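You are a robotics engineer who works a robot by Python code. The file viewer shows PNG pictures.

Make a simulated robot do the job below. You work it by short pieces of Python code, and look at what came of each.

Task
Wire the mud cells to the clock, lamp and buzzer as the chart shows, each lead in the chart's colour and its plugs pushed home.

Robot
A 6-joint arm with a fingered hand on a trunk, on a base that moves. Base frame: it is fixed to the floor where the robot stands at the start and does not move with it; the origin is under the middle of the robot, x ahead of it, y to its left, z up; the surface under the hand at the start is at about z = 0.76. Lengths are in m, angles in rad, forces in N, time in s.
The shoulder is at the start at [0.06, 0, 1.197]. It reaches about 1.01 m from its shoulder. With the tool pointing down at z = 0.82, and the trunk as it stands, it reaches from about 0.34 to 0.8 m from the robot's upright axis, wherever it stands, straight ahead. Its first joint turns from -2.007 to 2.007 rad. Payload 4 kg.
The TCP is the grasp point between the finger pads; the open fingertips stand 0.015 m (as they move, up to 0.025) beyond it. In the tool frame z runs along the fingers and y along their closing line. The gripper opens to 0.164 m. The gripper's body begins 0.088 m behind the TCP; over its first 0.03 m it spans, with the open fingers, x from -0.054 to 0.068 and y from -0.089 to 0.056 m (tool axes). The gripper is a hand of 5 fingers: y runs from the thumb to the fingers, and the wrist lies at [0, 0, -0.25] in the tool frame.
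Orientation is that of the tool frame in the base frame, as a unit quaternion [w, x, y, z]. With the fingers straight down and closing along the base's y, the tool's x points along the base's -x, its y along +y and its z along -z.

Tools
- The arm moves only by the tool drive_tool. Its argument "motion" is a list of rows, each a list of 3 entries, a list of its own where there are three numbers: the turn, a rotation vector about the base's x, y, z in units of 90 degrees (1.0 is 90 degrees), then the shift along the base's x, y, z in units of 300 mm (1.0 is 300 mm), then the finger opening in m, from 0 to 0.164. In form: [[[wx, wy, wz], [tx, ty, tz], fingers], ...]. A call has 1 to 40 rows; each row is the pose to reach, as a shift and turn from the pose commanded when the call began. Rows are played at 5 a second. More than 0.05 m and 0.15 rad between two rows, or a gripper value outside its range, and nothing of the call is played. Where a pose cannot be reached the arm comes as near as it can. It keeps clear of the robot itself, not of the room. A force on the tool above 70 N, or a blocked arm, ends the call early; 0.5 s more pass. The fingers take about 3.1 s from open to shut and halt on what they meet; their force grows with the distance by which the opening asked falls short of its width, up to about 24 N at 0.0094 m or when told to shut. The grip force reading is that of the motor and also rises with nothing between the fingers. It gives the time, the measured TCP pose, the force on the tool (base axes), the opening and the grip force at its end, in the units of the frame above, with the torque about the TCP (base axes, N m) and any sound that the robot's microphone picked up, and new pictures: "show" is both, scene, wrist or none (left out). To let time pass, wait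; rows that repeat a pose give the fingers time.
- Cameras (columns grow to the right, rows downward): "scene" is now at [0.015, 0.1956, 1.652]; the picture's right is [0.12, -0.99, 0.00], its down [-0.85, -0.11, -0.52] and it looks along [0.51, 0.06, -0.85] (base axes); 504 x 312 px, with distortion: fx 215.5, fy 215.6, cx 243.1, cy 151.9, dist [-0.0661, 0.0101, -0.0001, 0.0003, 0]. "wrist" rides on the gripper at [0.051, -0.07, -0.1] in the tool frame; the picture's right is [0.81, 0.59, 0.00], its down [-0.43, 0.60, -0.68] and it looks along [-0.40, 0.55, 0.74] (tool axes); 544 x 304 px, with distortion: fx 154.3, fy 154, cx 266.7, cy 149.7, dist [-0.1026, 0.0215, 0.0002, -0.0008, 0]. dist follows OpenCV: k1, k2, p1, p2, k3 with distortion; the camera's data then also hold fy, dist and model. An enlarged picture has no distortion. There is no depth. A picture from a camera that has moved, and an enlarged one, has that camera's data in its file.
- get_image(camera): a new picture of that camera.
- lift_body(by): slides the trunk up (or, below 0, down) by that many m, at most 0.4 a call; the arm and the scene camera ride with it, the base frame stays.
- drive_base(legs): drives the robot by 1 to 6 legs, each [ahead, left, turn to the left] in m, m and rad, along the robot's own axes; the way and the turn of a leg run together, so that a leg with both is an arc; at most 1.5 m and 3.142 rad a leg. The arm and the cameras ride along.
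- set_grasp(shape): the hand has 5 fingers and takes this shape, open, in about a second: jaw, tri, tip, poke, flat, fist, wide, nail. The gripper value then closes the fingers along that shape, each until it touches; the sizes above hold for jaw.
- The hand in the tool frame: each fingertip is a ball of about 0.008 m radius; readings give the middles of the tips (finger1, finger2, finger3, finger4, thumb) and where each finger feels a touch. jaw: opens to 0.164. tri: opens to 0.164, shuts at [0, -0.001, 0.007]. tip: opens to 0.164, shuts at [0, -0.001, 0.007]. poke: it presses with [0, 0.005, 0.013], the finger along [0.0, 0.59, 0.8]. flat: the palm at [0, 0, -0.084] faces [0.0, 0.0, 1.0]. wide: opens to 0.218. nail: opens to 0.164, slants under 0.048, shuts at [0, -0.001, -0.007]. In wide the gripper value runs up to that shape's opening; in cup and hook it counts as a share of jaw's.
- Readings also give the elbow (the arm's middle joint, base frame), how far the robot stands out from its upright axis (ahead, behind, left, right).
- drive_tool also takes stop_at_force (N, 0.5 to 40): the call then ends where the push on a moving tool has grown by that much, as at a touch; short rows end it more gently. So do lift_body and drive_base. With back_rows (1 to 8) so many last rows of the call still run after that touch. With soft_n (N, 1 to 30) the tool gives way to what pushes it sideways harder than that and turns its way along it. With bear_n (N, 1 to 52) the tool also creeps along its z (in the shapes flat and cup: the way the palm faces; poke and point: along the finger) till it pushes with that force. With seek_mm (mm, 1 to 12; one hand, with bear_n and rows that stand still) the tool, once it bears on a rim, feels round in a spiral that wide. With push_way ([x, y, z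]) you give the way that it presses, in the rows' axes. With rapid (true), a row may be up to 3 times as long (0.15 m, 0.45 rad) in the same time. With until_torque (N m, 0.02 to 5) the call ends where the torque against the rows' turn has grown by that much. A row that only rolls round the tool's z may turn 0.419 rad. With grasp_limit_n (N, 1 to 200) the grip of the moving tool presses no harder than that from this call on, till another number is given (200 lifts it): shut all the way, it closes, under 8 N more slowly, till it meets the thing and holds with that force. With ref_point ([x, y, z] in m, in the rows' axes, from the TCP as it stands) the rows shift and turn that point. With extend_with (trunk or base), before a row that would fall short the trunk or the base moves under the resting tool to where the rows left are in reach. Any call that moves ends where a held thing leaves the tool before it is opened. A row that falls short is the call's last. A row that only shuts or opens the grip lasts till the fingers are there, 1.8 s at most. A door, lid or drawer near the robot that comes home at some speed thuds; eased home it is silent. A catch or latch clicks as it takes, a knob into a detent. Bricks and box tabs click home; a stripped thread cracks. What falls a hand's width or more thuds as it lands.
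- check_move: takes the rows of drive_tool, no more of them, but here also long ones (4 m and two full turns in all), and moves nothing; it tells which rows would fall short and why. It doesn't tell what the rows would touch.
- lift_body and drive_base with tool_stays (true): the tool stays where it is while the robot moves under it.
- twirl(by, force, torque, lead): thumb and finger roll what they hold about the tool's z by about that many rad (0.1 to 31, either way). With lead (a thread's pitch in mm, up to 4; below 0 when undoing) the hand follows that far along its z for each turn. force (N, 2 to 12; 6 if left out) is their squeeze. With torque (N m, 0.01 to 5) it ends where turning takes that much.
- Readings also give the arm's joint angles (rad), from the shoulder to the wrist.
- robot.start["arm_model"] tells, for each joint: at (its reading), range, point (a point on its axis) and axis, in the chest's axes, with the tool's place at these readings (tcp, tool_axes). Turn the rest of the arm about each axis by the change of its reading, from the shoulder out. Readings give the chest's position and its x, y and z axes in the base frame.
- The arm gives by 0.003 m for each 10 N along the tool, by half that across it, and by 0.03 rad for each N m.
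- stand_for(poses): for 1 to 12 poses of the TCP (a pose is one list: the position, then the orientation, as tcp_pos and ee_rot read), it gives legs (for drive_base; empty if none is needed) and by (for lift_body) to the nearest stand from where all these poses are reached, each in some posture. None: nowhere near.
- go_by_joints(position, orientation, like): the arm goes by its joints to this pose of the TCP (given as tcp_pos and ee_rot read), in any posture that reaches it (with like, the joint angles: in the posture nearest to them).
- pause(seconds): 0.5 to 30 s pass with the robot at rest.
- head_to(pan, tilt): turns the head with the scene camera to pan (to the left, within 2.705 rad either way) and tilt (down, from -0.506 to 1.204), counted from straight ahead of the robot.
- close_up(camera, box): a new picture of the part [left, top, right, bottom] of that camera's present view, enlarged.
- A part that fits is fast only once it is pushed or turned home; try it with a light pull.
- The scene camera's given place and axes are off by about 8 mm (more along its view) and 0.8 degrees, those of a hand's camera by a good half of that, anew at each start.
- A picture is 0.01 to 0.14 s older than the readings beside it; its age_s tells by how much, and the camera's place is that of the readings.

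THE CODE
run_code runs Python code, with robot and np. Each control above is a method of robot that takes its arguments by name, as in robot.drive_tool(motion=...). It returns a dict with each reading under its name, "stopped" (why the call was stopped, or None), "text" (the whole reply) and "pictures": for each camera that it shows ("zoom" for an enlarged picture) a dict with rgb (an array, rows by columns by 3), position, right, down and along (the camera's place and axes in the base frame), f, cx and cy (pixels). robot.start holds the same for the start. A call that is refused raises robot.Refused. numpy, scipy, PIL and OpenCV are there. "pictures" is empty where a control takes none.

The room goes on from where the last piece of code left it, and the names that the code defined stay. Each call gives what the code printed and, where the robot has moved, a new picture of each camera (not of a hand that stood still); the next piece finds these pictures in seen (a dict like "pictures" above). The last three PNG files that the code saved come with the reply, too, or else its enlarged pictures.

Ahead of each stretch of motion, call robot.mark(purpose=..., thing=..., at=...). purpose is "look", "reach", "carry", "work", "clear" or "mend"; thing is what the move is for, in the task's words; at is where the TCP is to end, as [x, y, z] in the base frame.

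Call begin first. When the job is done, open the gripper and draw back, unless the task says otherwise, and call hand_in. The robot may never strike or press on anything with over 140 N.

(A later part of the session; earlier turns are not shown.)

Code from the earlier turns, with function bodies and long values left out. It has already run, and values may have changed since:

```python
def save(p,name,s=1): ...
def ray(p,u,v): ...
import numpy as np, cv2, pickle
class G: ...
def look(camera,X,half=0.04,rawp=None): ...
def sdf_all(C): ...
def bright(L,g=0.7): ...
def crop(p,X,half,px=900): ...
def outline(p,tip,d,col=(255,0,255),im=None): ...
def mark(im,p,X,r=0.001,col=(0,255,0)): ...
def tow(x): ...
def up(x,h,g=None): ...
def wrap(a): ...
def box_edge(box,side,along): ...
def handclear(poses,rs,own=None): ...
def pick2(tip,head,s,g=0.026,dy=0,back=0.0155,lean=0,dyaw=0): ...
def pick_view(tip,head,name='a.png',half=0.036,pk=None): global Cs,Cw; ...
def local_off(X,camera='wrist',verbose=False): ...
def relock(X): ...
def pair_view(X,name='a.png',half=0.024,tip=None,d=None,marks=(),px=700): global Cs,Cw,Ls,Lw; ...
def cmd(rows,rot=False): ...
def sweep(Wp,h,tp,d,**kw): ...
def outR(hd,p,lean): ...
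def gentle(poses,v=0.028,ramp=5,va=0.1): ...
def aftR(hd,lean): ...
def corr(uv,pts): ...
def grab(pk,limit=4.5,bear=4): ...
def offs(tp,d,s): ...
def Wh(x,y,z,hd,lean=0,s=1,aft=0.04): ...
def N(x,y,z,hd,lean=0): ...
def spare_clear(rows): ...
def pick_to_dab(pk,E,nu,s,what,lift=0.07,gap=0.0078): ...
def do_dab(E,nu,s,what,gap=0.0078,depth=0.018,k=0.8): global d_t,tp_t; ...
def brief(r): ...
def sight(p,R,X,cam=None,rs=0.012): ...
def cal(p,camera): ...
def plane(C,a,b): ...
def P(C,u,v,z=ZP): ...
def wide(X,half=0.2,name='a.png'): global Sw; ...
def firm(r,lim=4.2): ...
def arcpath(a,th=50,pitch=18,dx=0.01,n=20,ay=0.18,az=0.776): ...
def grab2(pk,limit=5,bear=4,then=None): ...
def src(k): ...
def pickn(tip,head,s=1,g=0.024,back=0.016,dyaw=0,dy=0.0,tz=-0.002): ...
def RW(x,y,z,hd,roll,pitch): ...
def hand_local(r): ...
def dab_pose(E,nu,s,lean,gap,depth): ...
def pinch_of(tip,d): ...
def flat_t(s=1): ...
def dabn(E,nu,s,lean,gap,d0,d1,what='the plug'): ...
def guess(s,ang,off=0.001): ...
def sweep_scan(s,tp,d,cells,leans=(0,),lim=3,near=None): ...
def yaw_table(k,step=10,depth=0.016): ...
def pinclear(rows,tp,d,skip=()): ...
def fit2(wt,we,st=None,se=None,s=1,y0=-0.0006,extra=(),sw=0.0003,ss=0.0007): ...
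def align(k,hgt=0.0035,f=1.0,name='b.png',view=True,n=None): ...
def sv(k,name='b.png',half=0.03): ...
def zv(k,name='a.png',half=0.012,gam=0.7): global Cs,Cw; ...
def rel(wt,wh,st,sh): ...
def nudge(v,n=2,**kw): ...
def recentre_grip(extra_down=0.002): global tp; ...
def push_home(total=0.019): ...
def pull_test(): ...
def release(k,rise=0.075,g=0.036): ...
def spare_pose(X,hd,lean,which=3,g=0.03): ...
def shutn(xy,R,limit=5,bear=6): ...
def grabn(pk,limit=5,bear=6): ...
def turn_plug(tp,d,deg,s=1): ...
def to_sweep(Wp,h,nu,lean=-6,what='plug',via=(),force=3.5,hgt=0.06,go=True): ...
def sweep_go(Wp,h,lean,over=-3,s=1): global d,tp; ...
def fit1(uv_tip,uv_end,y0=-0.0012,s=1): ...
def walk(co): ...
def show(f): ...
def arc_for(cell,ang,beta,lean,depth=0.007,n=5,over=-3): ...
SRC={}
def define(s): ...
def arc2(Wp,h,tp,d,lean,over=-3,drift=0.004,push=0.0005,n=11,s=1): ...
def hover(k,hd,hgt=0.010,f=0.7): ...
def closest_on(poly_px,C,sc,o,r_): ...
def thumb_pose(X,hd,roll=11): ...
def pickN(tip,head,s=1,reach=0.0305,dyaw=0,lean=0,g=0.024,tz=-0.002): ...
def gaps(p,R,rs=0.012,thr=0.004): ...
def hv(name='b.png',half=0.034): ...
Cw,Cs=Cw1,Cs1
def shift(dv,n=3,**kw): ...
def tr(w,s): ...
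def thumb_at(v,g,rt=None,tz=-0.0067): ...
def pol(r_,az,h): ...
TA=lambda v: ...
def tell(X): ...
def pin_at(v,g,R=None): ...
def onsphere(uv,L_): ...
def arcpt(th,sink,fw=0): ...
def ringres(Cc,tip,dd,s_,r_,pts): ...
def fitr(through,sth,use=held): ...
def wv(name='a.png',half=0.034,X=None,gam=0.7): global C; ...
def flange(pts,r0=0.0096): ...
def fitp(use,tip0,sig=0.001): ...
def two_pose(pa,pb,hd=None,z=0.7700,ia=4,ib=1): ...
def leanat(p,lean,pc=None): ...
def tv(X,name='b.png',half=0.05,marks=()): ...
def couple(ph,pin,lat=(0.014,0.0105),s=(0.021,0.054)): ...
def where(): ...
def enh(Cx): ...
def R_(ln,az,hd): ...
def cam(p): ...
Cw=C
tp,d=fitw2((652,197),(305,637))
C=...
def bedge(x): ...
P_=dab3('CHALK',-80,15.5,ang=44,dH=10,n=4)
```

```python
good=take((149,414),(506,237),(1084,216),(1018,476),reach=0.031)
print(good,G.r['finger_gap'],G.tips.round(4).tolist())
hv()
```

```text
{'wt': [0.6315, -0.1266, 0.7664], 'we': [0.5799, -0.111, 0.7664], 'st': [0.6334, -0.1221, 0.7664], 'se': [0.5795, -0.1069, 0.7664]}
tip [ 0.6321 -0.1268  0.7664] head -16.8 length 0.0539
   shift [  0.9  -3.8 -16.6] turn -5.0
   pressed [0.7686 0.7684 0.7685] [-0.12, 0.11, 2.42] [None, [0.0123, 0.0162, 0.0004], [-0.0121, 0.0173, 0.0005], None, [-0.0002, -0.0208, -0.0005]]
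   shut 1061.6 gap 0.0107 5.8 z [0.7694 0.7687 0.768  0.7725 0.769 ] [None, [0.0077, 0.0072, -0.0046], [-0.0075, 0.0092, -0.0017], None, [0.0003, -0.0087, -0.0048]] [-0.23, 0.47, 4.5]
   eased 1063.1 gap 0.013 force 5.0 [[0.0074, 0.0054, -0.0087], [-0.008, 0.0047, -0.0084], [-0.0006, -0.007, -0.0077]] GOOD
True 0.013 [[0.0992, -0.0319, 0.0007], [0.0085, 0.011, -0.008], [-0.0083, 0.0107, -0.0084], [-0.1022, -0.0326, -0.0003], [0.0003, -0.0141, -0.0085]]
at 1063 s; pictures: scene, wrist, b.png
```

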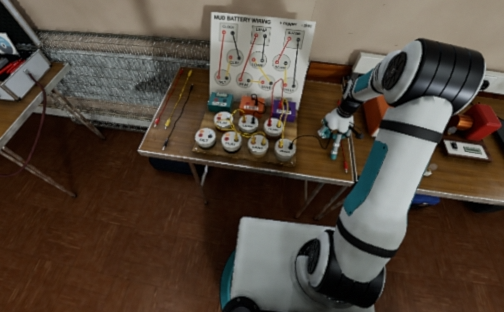

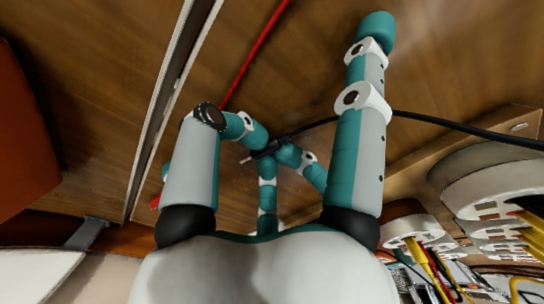

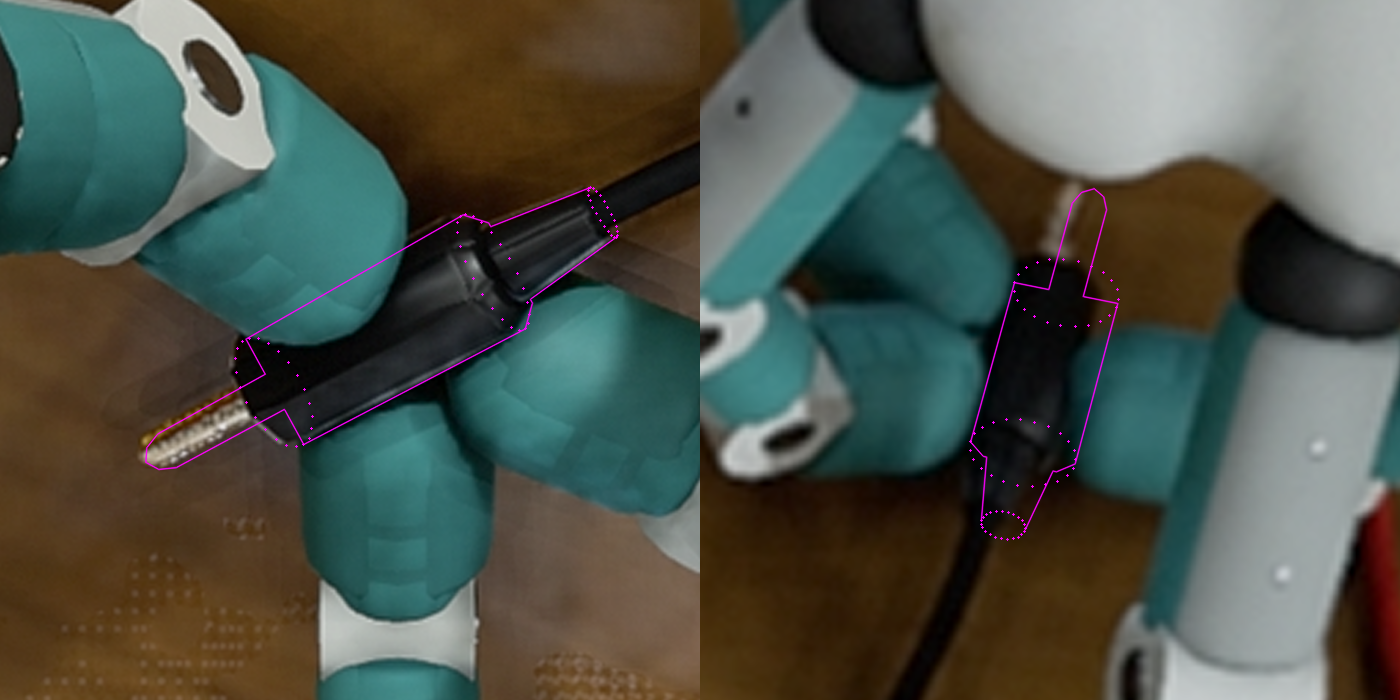

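```python
Eb=bedge(0.6595)+np.array((0,0.0003,0))
r=to_rim('BUZZER',-92,[((0.618,-0.092,0.86),-45,8),((0.642,-0.04,0.872),-95,15)],'black plug',lean=17.5,dH=20,ang=33,E=Eb)
def edgeview():
    global C
    X=tow(tp-d*0.03)
    C=crop(bright(look('wrist',X,0.05),0.55),X,0.045,900)
    im=outline(C,tow(tp),G.R.apply(d))
    for x in (0.6545,0.6595,0.67,0.68,0.69): mark(im,C,bedge(x)+G.ow+np.array((0,0.0003,-0.0018)))
    for y in (0.05,0.06,0.07): mark(im,C,np.array((0.6545+(y-0.04)*0.038,y,0.8195))+G.ow)
    save(im,'b.png')
edgeview(); wide((0.61,0.05,0.86),0.15,'a.png')
```

```text
19 0.0 [0.03, 0.02, 0.04, 0.04, 0.07, 0.1] (np.float64(0.72), np.float64(1.05)) (np.float64(-1.49), np.float64(0.0)) [(10.3, 'BUZZER', 'tip1', 17), (16.4, 'plug BUZZER+', 'spare0', 16), (20.1, 'table', 'spare3', 17), (32.6, 'OCHRE', 'spare0', 17)] (24.1, 'BUZZER', 17) | dab: table/spare3 1.7,BUZZER/spare0 0.2,BUZZER/fin1 1.1,BUZZER/tip1 2.7
1067.3  tcp [0.6544, 0.0215, 0.8155] F [-0.9, 0.3, -0.9] gap 0.013 4.2 touch [None, [0.0074, 0.0047, -0.008], [-0.0076, 0.0047, -0.0078], None, [0.0005, -0.0062, -0.008]]  j [0.08, 0.61, 1.74, 0.44, 0.74, -0.02]
    off target mm [ 1.3 -1.  -0.9] deg [ 0.12 -0.17 -0.12]
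at 1067 s; pictures: scene, wrist, b.png, a.png
```

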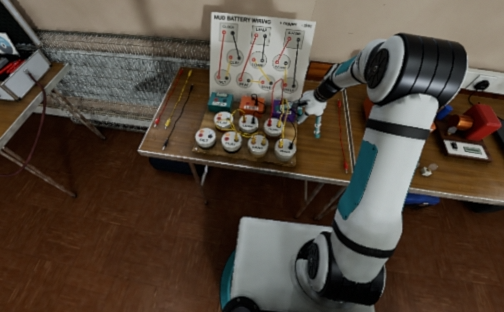

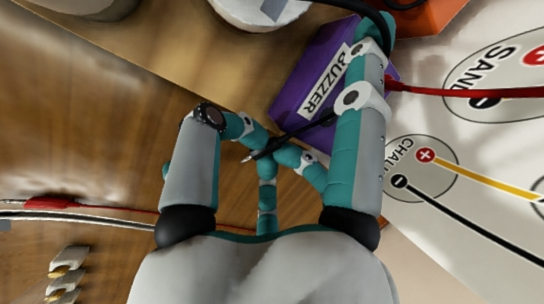

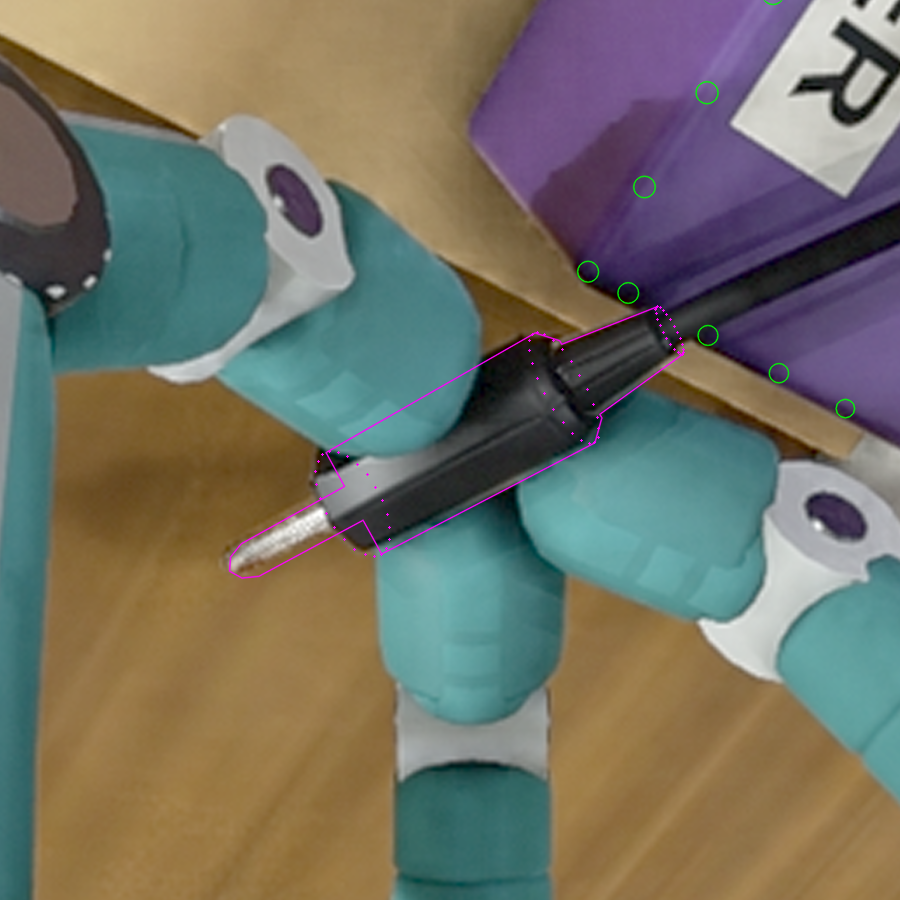

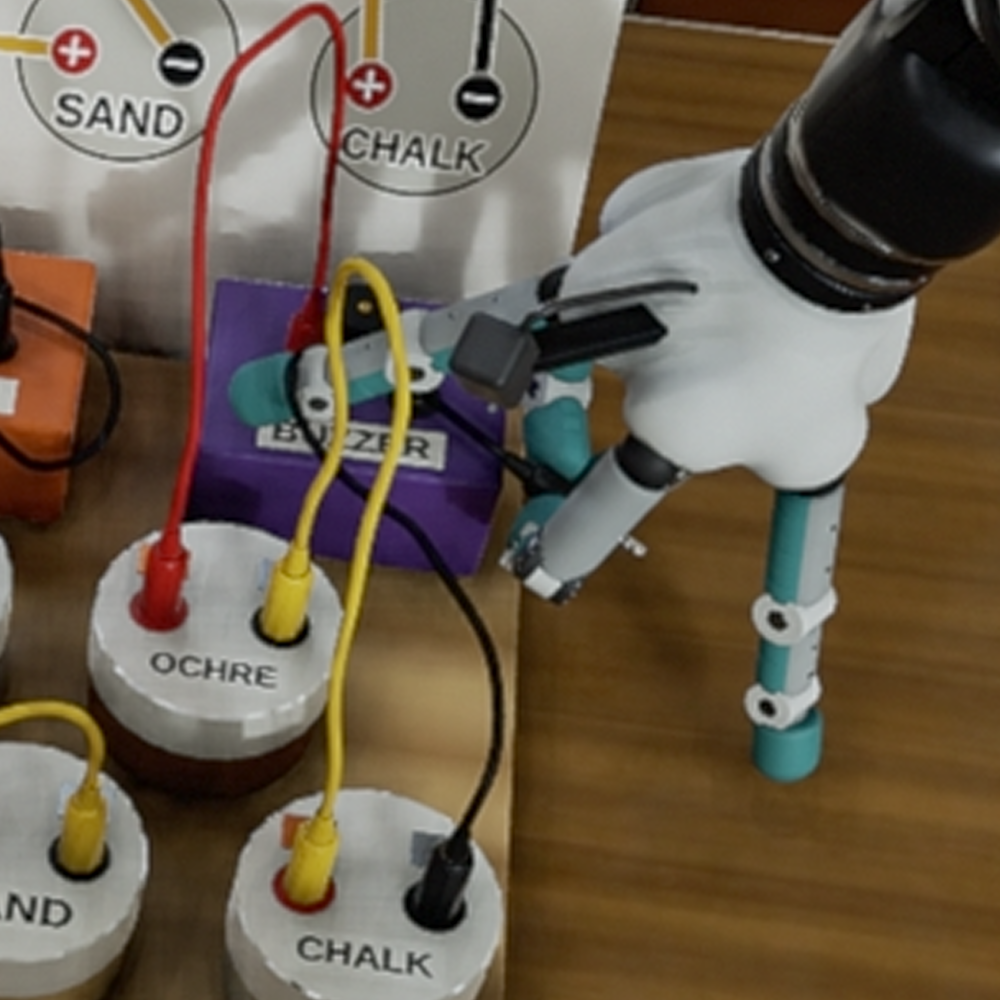

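```python
r=carry([((0.650,-0.035,0.85),-108,14),((0.640,-0.07,0.90),-82,4),((0.625,-0.07,0.97),-62,-8),((0.62,-0.065,1.025),-58,-10)],'black cord off the spare finger',vl=0.022,limit=4.5,need=2,purpose='mend')
wide((0.58,0.0,0.94),0.17,'a.png'); wv('b.png',gam=0.55)
```

```text
16 0.0 [0.03, 0.04, 0.02, 0.05, 0.05, 0.06] (np.float64(0.76), np.float64(1.12)) (np.float64(-0.54), np.float64(-0.01)) [(30.5, 'plug BUZZER+', 'spare0', 0), (38.2, 'BUZZER', 'spare0', 0)]
1070.9  tcp [0.6193, -0.0661, 1.0228] F [0.3, 0.2, 0.5] gap 0.013 3.9 touch [None, [0.0068, 0.0052, -0.0081], [-0.0071, 0.0048, -0.0079], None, [-0.0002, -0.0063, -0.0081]]  j [0.05, 0.26, 1.66, -0.16, 1.12, -0.55]
    off target mm [-0.7 -1.1 -2.2] deg [ 0.25  0.15 -0.02]
at 1071 s; pictures: scene, wrist, a.png, b.png
```

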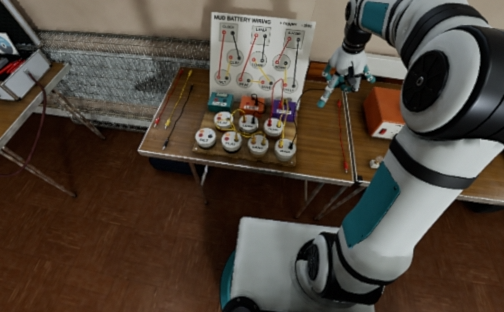

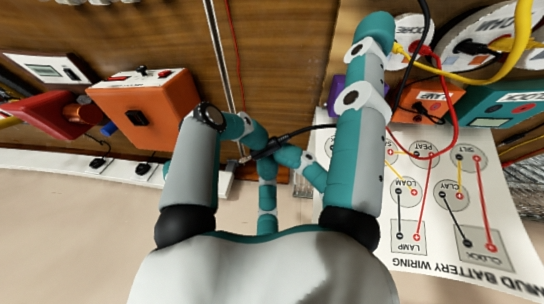

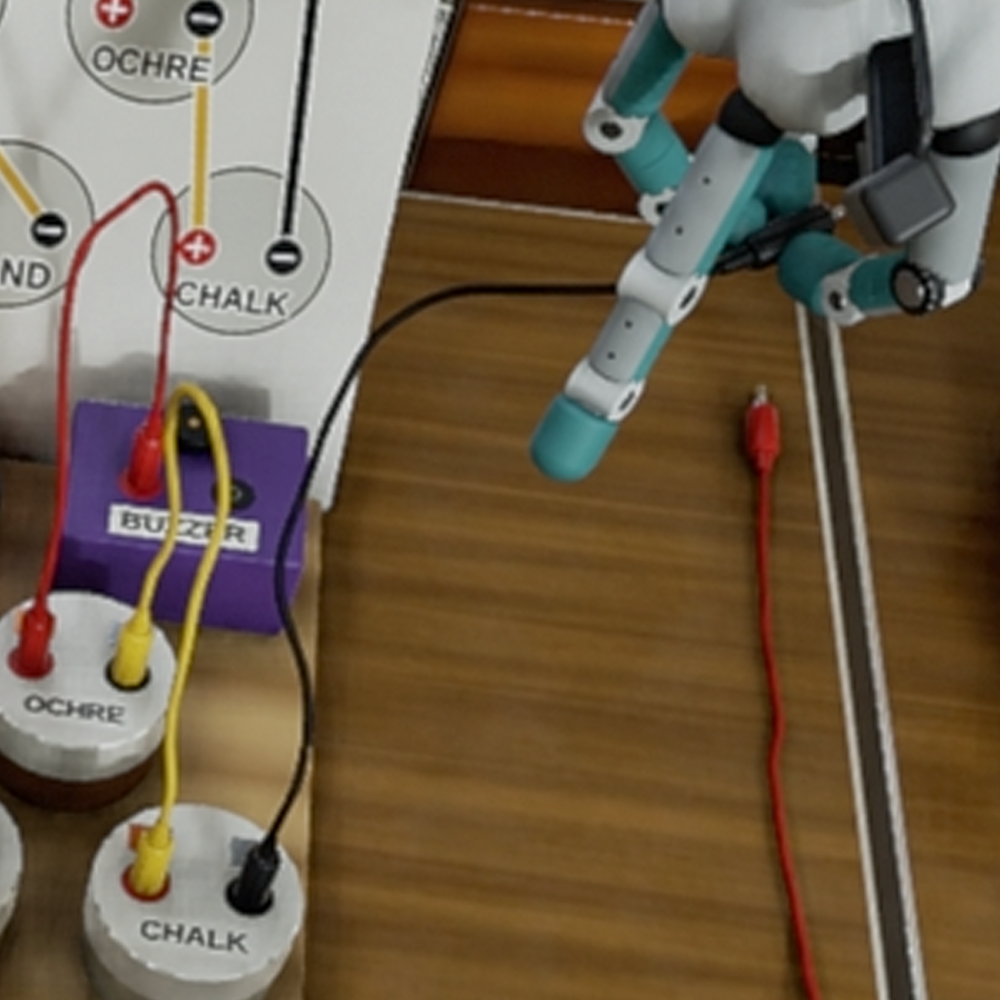

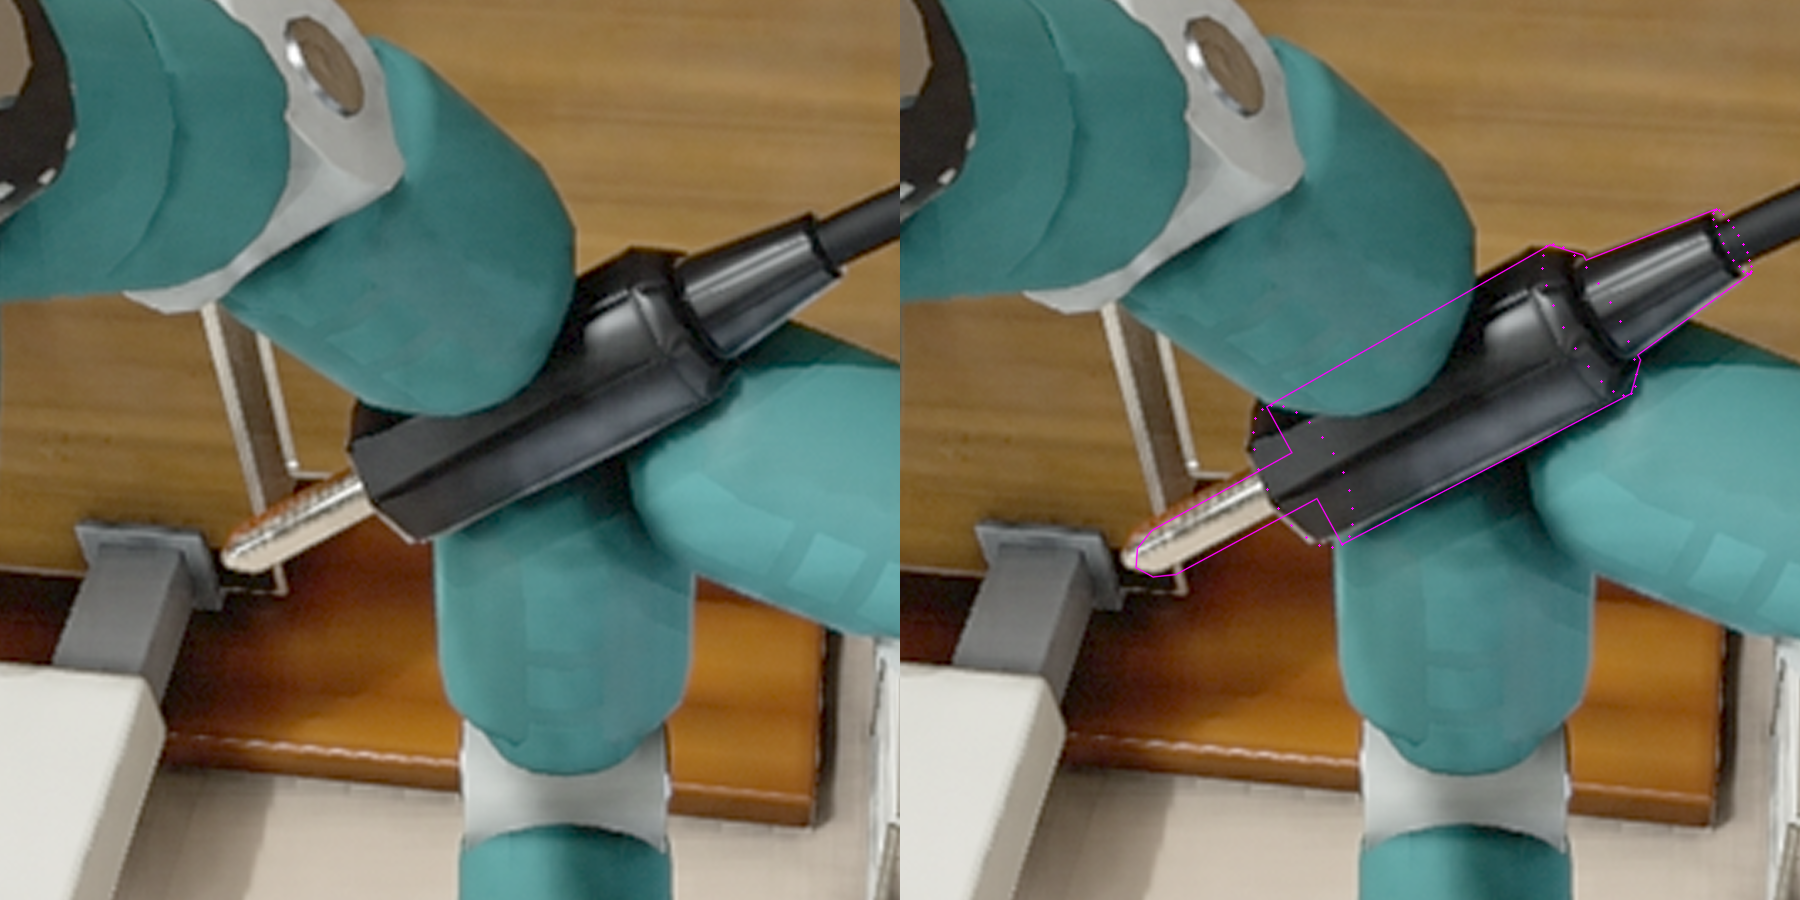

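```python
DP=dab3('BUZZER',-92,17.5,ang=33,A=0.0215,dH=20,E=Eb); pre=up(DP[0],0.004)
print(pre[0])
r=carry([((0.655,-0.055,1.02),-82,12),((0.682,-0.045,1.0),-114,23),((0.683,-0.045,0.925),-116,21),((0.658,-0.028,0.868),-112,18),(pre[0]+np.array((0,-0.004,0.022)),-112,17.5),(pre[0],-112,17.5)],'black plug to the buzzer\'s edge to tilt it',vl=0.024,limit=4.5,need=2)
edgeview(); wide((0.61,0.05,0.86),0.15,'a.png')
```

```text
[0.6531 0.0225 0.8164]
22 0.0 [0.04, 0.04, 0.05, 0.06, 0.07, 0.06] (np.float64(0.75), np.float64(1.33)) (np.float64(-0.53), np.float64(0.02)) [(10.3, 'BUZZER', 'tip1', 19), (14.6, 'plug BUZZER+', 'spare0', 17)]
1075.7  tcp [0.6535, 0.0219, 0.8143] F [0.0, 0.5, -0.4] gap 0.0129 4.2 touch [None, [0.0068, 0.0061, -0.0085], [-0.0059, 0.0066, -0.0084], None, [0.0002, -0.0073, -0.008]]  j [0.08, 0.61, 1.74, 0.45, 0.74, -0.02]
    off target mm [ 0.4 -0.6 -2.1] deg [ 0.29 -0.19 -0.21]
at 1076 s; pictures: scene, wrist, b.png, a.png
```

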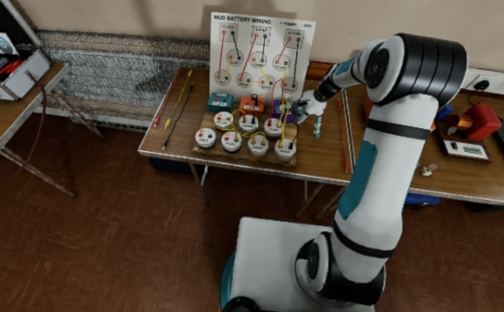

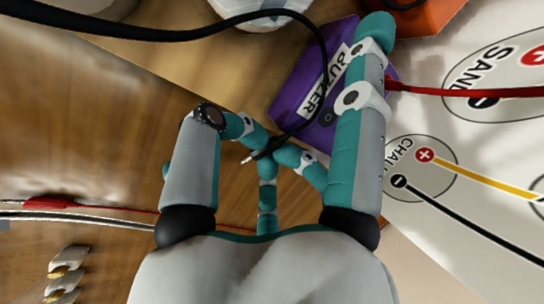

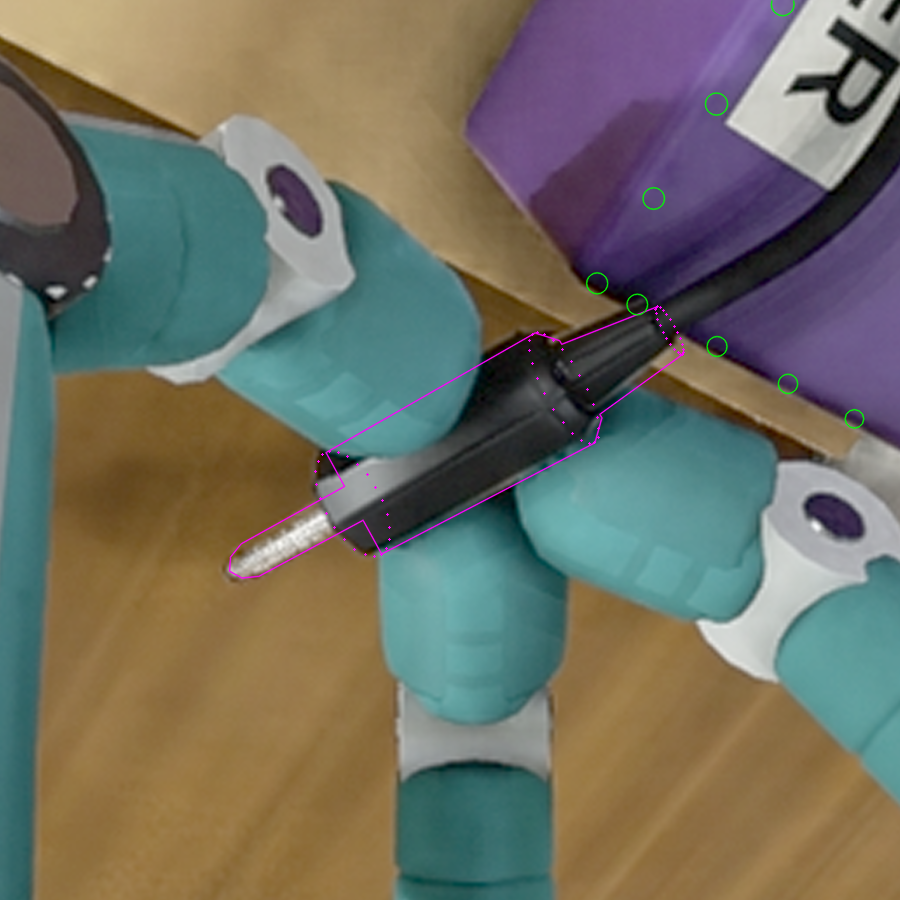

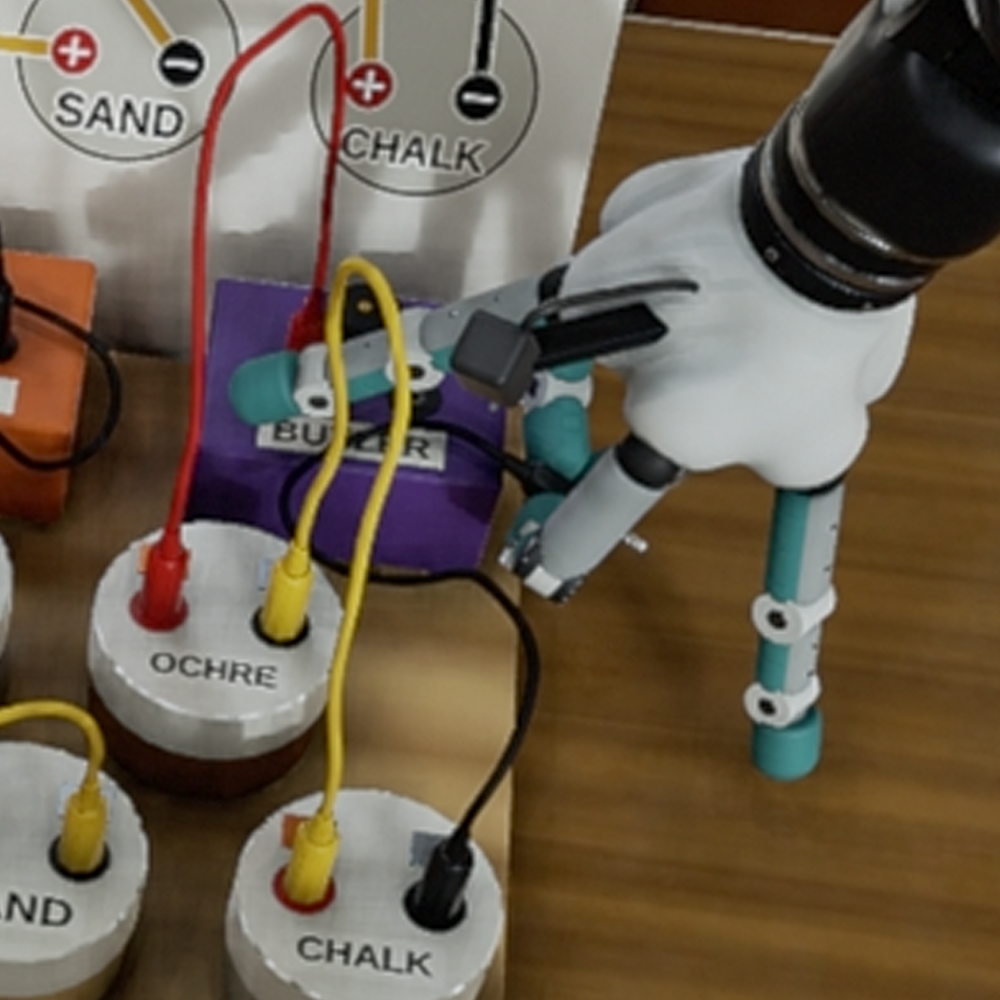

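```python
define('''
def dab_at(E,what,A=0.0205,ang=33,limit=4.0):
    global C
    D=G.dab
    DP=dab3(D['cell'],D['nu'],D['lean'],ang=ang,A=A,dH=D['dH'],E=E)
    G.spare='in'; print('   ',gaps(*DP[-1][:2],rs=0.012,thr=0.003)); G.spare='now'
    robot.mark(purpose='work',thing=what,at=[float(v) for v in DP[-1][0]])
    r=play(cmd(DP,rot=True),stop_at_force=6,grasp_limit_n=limit)
    X=tow(np.array((0,0,-0.006)))
    C=crop(bright(look('wrist',X,0.05),0.5),X,0.045,900); save(C['rgb'],'b.png')
    return r
''')
r=dab_at(Eb+G.ow+np.array((0,0.0002,0)),'tilt the black plug on the edge of the buzzer',ang=35)
```

```text
table/spare3 -1.6,BUZZER/spare0 -2.8,BUZZER/fin1 -0.7,BUZZER/tip1 0.8
1077.8  tcp [0.6543, 0.0274, 0.7988] F [0.5, -2.6, 1.4] gap 0.0124 4.1 touch [None, [0.0268, 0.026, -0.0124], None, None, [-0.0004, -0.0062, -0.0089]]  j [0.07, 0.64, 1.74, 0.45, 0.71, -0.02]
    off target mm [-0.6 -1.9 -1.5] deg [ 0.23 -0.47 -0.46]
at 1078 s; pictures: scene, wrist, b.png
```

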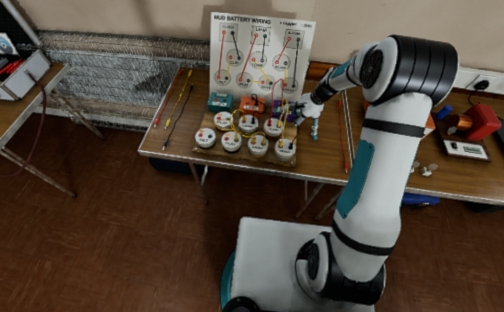

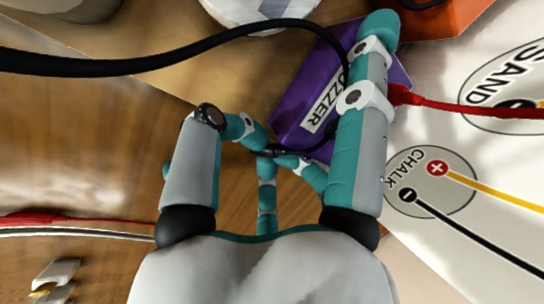

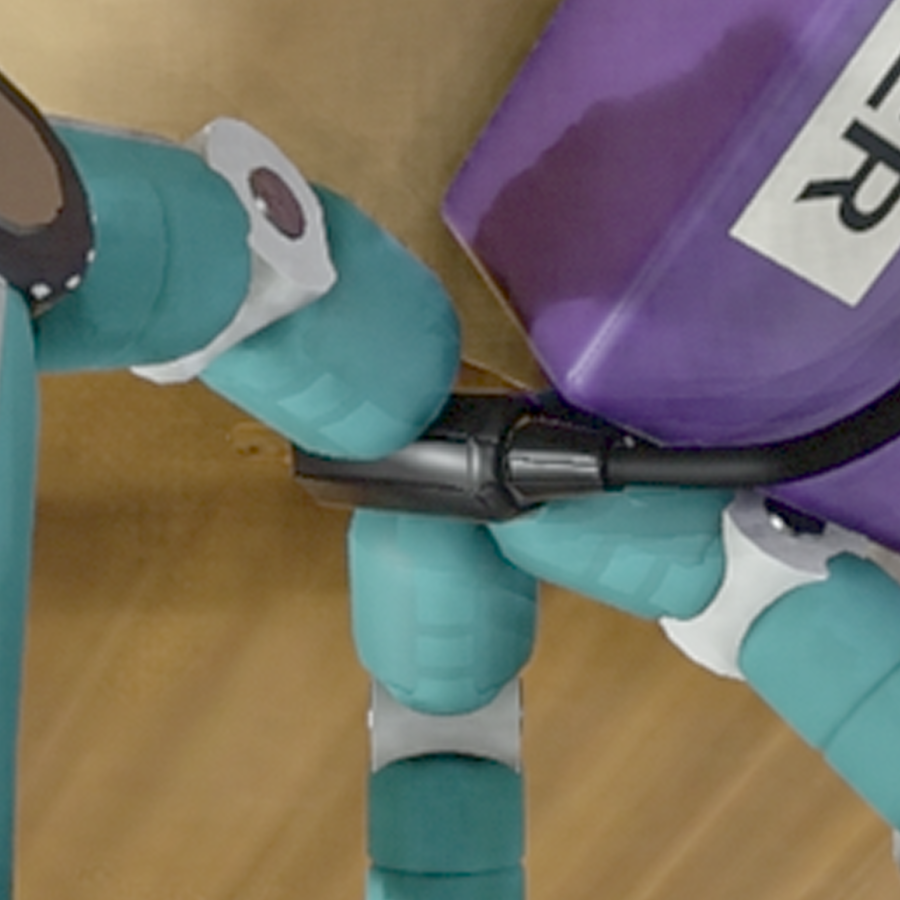

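```python
X=tow(np.array((-0.01,0,0.002)))
pair_view(X,'a.png',half=0.025)
print(G.tips.round(4).tolist())
```

```text
[[0.1004, -0.0318, -0.0005], [0.0066, 0.011, -0.0091], [-0.0081, 0.0111, -0.0082], [-0.1009, -0.0336, 0.0002], [-0.0003, -0.0125, -0.0097]]
at 1078 s; pictures: a.png
```

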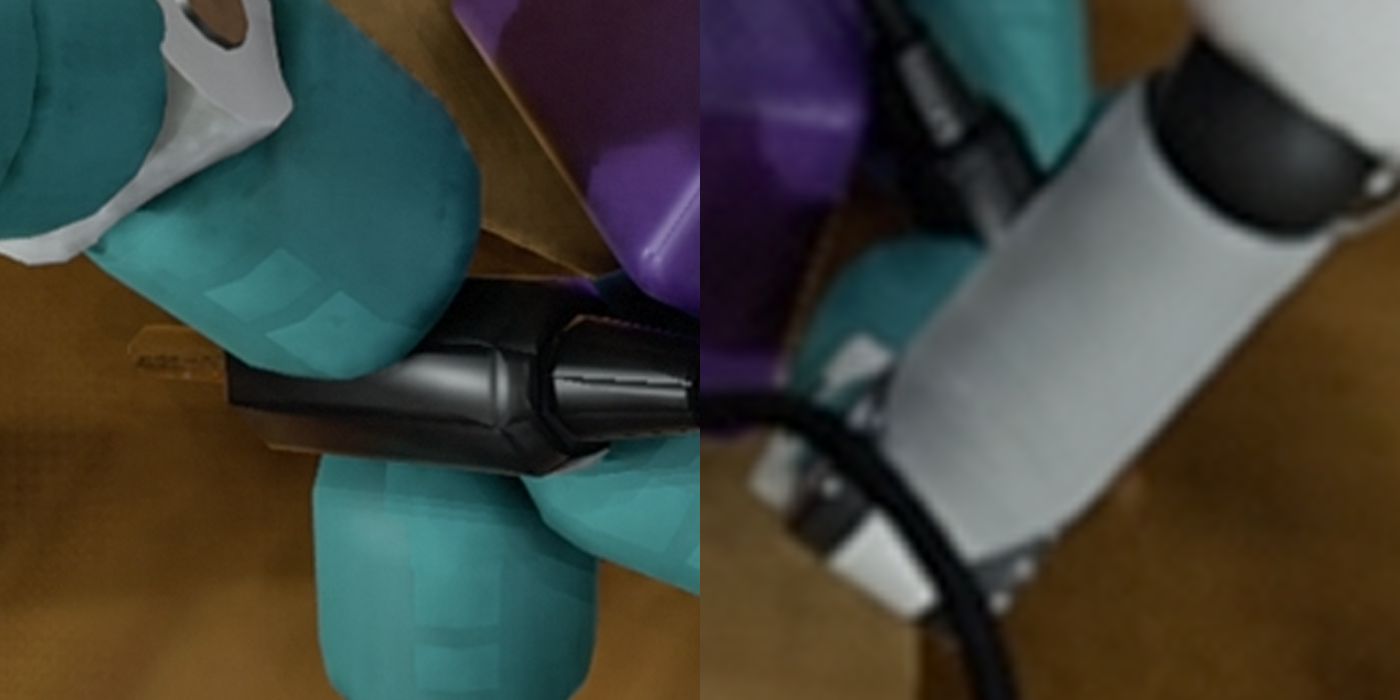

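```python
o_,r_=ray(Cw,128,350); Xp=o_+r_*0.14
import inspect
def proj(Cc,X):
    v=X-np.array(Cc['position']); z=v@np.array(Cc['along'])
    return (Cc['cx']+Cc['f']*(v@np.array(Cc['right']))/z, Cc['cy']+Cc['f']*(v@np.array(Cc['down']))/z)
tpx=proj(C,Xp); print(tpx)
tp,d=fitw2(tpx,(606,468))
print(tp,d,np.degrees(np.arcsin(d[2])))
pose_scan((20,26),(-110,-116,-122))
end_scan((55,62,70,80),(0,4,-4))
```

```text
(np.float64(226.88237733464933), np.float64(440.62597196206127))
tip [-0.0298 -0.0035  0.0119] len 0.0566 down 34.1 side -3.1 pinch [ 0.0002 -0.0015 -0.0084] to tip 0.0363 offs 1.0
   scaled 0.976 [-0.0278 -0.0051  0.0091]
Traceback (most recent call last):
  File "code618", line 7, in <module>
    tp,d=fitw2(tpx,(606,468))
         ~~~~~^^^^^^^^^^^^^^^
cv2.error: OpenCV(4.12.0) /io/opencv/modules/imgproc/src/drawing.cpp:2458: error: (-215:Assertion failed) p.checkVector(2, CV_32S) >= 0 in function 'polylines'
at 1078 s; pictures: none, as the robot has not moved
```

```python
print(type(SRC), 'proj' in SRC if isinstance(SRC,dict) else None)
users=[n for n,v in list(globals().items()) if callable(v) and hasattr(v,'__code__') and ('proj' in v.__code__.co_names or any(hasattr(c_,'co_names') and 'proj' in c_.co_names for c_ in v.__code__.co_consts))]
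print(users)
for n in ('outline','mark','ray'):
    show(globals()[n])
if isinstance(SRC,dict):
    print(list(SRC.keys()))
    print(SRC.get('proj'))
else:
    for s__ in SRC:
        if 'def proj' in s__: print(s__[s__.index('def proj'):][:900])
```

```text
<class 'dict'> False
['rectify', 'sock_px', 'res', 'observe', 'draw', 'crop', 'outline', 'mark', 'ringres', 'fitr']
def outline (p, tip, d, col=(255, 0, 255), im=None) : if_not_none im>L46; >L48; L46: L48: im=im; side=unit(np.cross(d,((tip-(d*0.03))-p['position']))); oth=np.cross(d,side); L180: for (1, -1); sg=it; L252: for []; U=it; s=U0; r=U1; append ((tip-(d*s))+((sg*side)*r)); >L252; L296: r=PROF; s=np.array; uv=p['rgb'].copy()(~,proj(p)); cv2.polylines(im,[np.round((uv*16)).astype(np.int32)],False,col,1,cv2.LINE_AA,4); >L180; L514: L570: for (PROF[4],PROF[5],PROF[8]); U=it; s=U0; r=U1; an=np.linspace(0,(2*np.pi),24); uv=proj(p,((tip-(d*s))+(r*(np.outer(np.cos(an),side)+np.outer(np.sin(an),oth))))); L870: for uv; q=it; cv2.circle(im,tuple(np.round(q).astype(int)),1,col,-1); >L870; L1024: >L570; L1032: return im; r=?; s=?

def mark (im, p, X, r=0.001, col=(0, 255, 0)) : q=proj(p,X); k=((r/((np.asarray(X)-p['position'])@p['along']))*p['f']); cv2.circle(im,tuple(np.round((q*16)).astype(int)),int((k*16)),col,1,cv2.LINE_AA,4); return im

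def ray (p, u, v) : d=((np.array(p['along'])+((np.array(p['right'])*(u-p['cx']))/p['f']))+((np.array(p['down'])*(v-p['cy']))/p['f'])); return (np.array(p['position']),(d/np.linalg.norm(d)))

['arc2', 'fit3', 'enter', 'regrip', 'pull', 'lying', 'pickp', 'corner', 'arc3', 'after_arc', 'grab3', 'shutn', 'grab4', 'dab_scan', 'go_dab', 'do_dab2', 'dab2', 'hole_scan', 'pivot_rows', 'press', 'pull2', 'letgo', 'hole_scan2', 'fitw', 'dab3', 'fitR', 'fitH', 'shut_on', 'pull3', 'reseat', 'approach', 'take', 'to_rim', 'rimview', 'hole_pose', 'to_hole', 'swing_to', 'tip_to', 'end_scan', 'upright', 'pv', 'dscan', 'dab_now', 'arc_const', 'slide_out', 'pose_scan', 'fitw2', 'stand', 'start_in', 'ref_hole', 'finish', 'carry', 'offset', 'enter2', 'boxsdf', 'dab_at']
None
at 1078 s; pictures: none, as the robot has not moved
```

```python
define('''
def proj(p,X):
    v=np.asarray(X,float)-np.array(p['position'])
    z=v@np.array(p['along']); x=(v@np.array(p['right']))/z; y=(v@np.array(p['down']))/z
    if p.get('dist') is not None and np.any(p['dist']):
        k1,k2,p1,p2,k3=p['dist']; r2=x*x+y*y; f_=1+k1*r2+k2*r2**2+k3*r2**3
        x,y=x*f_+2*p1*x*y+p2*(r2+2*x*x), y*f_+p1*(r2+2*y*y)+2*p2*x*y
    return np.stack([p['cx']+p['f']*x,p['cy']+p.get('fy',p['f'])*y],-1)
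''')
show(crop); show(look)
tp,d=fitw2((227,440.6),(606,468))
print(tp,d,np.degrees(np.arcsin(d[2])))
pose_scan((20,26),(-110,-116,-122))
end_scan((55,62,70,80),(0,4,-4))
```

```text
def crop (p, X, half, px=900) : c=proj(p,X); k=((half/((np.asarray(X)-p['position'])@p['along']))*p['f']); s=((px/2)/k); M=np.array([[s,0,((px/2)-(s*c[0]))],[0,s,((px/2)-(s*c[1]))]]); o=dict(p); o['rgb']=cv2.warpAffine(p['rgb'],M,(px,px),flags=cv2.INTER_CUBIC); o['f']=(p['f']*s); o['cx']=((s*p['cx'])+M[(0, 2)]); o['cy']=((s*p['cy'])+M[(1, 2)]); o.pop('nom',None); return o

def look (camera, X, half=0.04, rawp=None) : if_true rawp>L50; rawp; L50: p=cal(raw(camera),camera); U=rawpx(p,X); uv=U0; z=U1; U=uv[0]; u=U0; v=U1; U=p['rgb'].shape[:2]; H=U0; W=U1; hh=np.clip(((half/z[0])*p['f']),(H/12),((H/2)-1)); hw=((hh*W)/H); u=np.clip(u,hw,(W-hw)); v=np.clip(v,hh,(H-hh)); n=zoom([(u-hw),(v-hh),(u+hw),(v+hh)],camera); o=cal(n,camera); o['nom']=cam(n); return o

tip [-0.0298 -0.0035  0.0119] len 0.0566 down 34.1 side -3.1 pinch [ 0.0002 -0.0015 -0.0084] to tip 0.0363 offs 1.0
   scaled 0.976 [-0.0278 -0.0051  0.0091]
[-0.0278 -0.0051  0.0091] [-0.8271 -0.0543  0.5595] 34.01915327705493
lean 20 slant 54 -110(h75): 1 pBUZZER+/tip4, up 12 BUZZERtop/tip1, see 5 | -116(h69): 0 pBUZZER+/tip4, up 13 BUZZERtop/tip1, see 10 | -122(h63): -1 pBUZZER+/tip4, up 13 BUZZERtop/tip1, see 15
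lean 26 slant 60 -110(h76): 4 pBUZZER+/tip4, up 13 BUZZERtop/tip1, see -1 | -116(h70): 3 pBUZZER+/tip4, up 14 BUZZERtop/tip1, see 4 | -122(h64): 2 pBUZZER+/tip4, up 14 BUZZERtop/tip1, see 9
55/+0: 4(BUZZERtop,tip1) | 55/+4: 4(BUZZERtop,tip1) | 55/-4: 5(BUZZERtop,tip1) | 62/+0: 3(BUZZERtop,tip1) | 62/+4: 2(BUZZERtop,tip1) | 62/-4: 4(BUZZERtop,tip1) | 70/+0: 2(BUZZERtop,tip1) | 70/+4: 2(BUZZERtop,tip1) | 70/-4: 3(BUZZERtop,tip1) | 80/+0: 2(BUZZERtop,tip1) | 80/+4: 1(BUZZERtop,tip1) | 80/-4: 2(BUZZERtop,tip1)
at 1078 s; pictures: b.png
```

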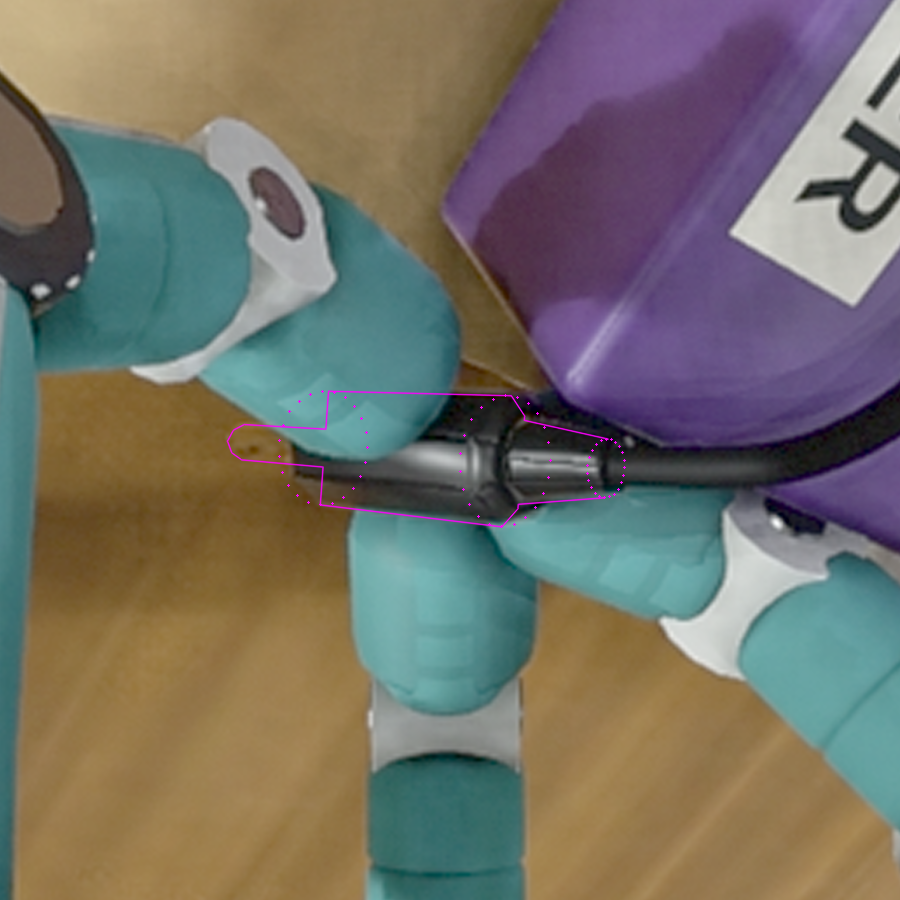

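```python
r=to_hole(-116,28,[((0.668,-0.014,0.872),-114,22),((0.705,-0.002,0.882),-120,26),((0.709,0.055,0.882),-121,28)],'black plug for BUZZER−',h=0.005,rise=0.04)
wide((0.63,0.08,0.88),0.15,'c.png')
wv('b.png',gam=0.55)
```

```text
12 0.0 [0.04, 0.03, 0.04, 0.05, 0.04, 0.08] (np.float64(0.74), np.float64(0.87)) (np.float64(-0.13), np.float64(0.04)) [(3.8, 'plug BUZZER+', 'tip4', 7), (13.6, 'BUZZERtop', 'tip2', 8), (17.7, 'BUZZER', 'spare3', 7), (22.2, 'board', 'spare3', 8)] (37.7, 'plug BUZZER+', 5) | end: plug B/tip4 3.8 [0.6985 0.0875 0.8472] sight (2, 'fin4')
1080.6  tcp [0.6979, 0.0875, 0.8438] F [-0.5, 0.6, -0.5] gap 0.0115 3.8 touch [None, [0.0049, 0.0073, -0.0099], [-0.0059, 0.0049, -0.006], None, [0.0001, -0.0072, -0.0093]]  j [0.04, 0.67, 1.61, 0.67, 0.83, -0.15]
    off target mm [-0.6  0.  -3.4] deg [ 0.31  0.01 -0.07]
at 1081 s; pictures: scene, wrist, a.png, c.png, b.png
```

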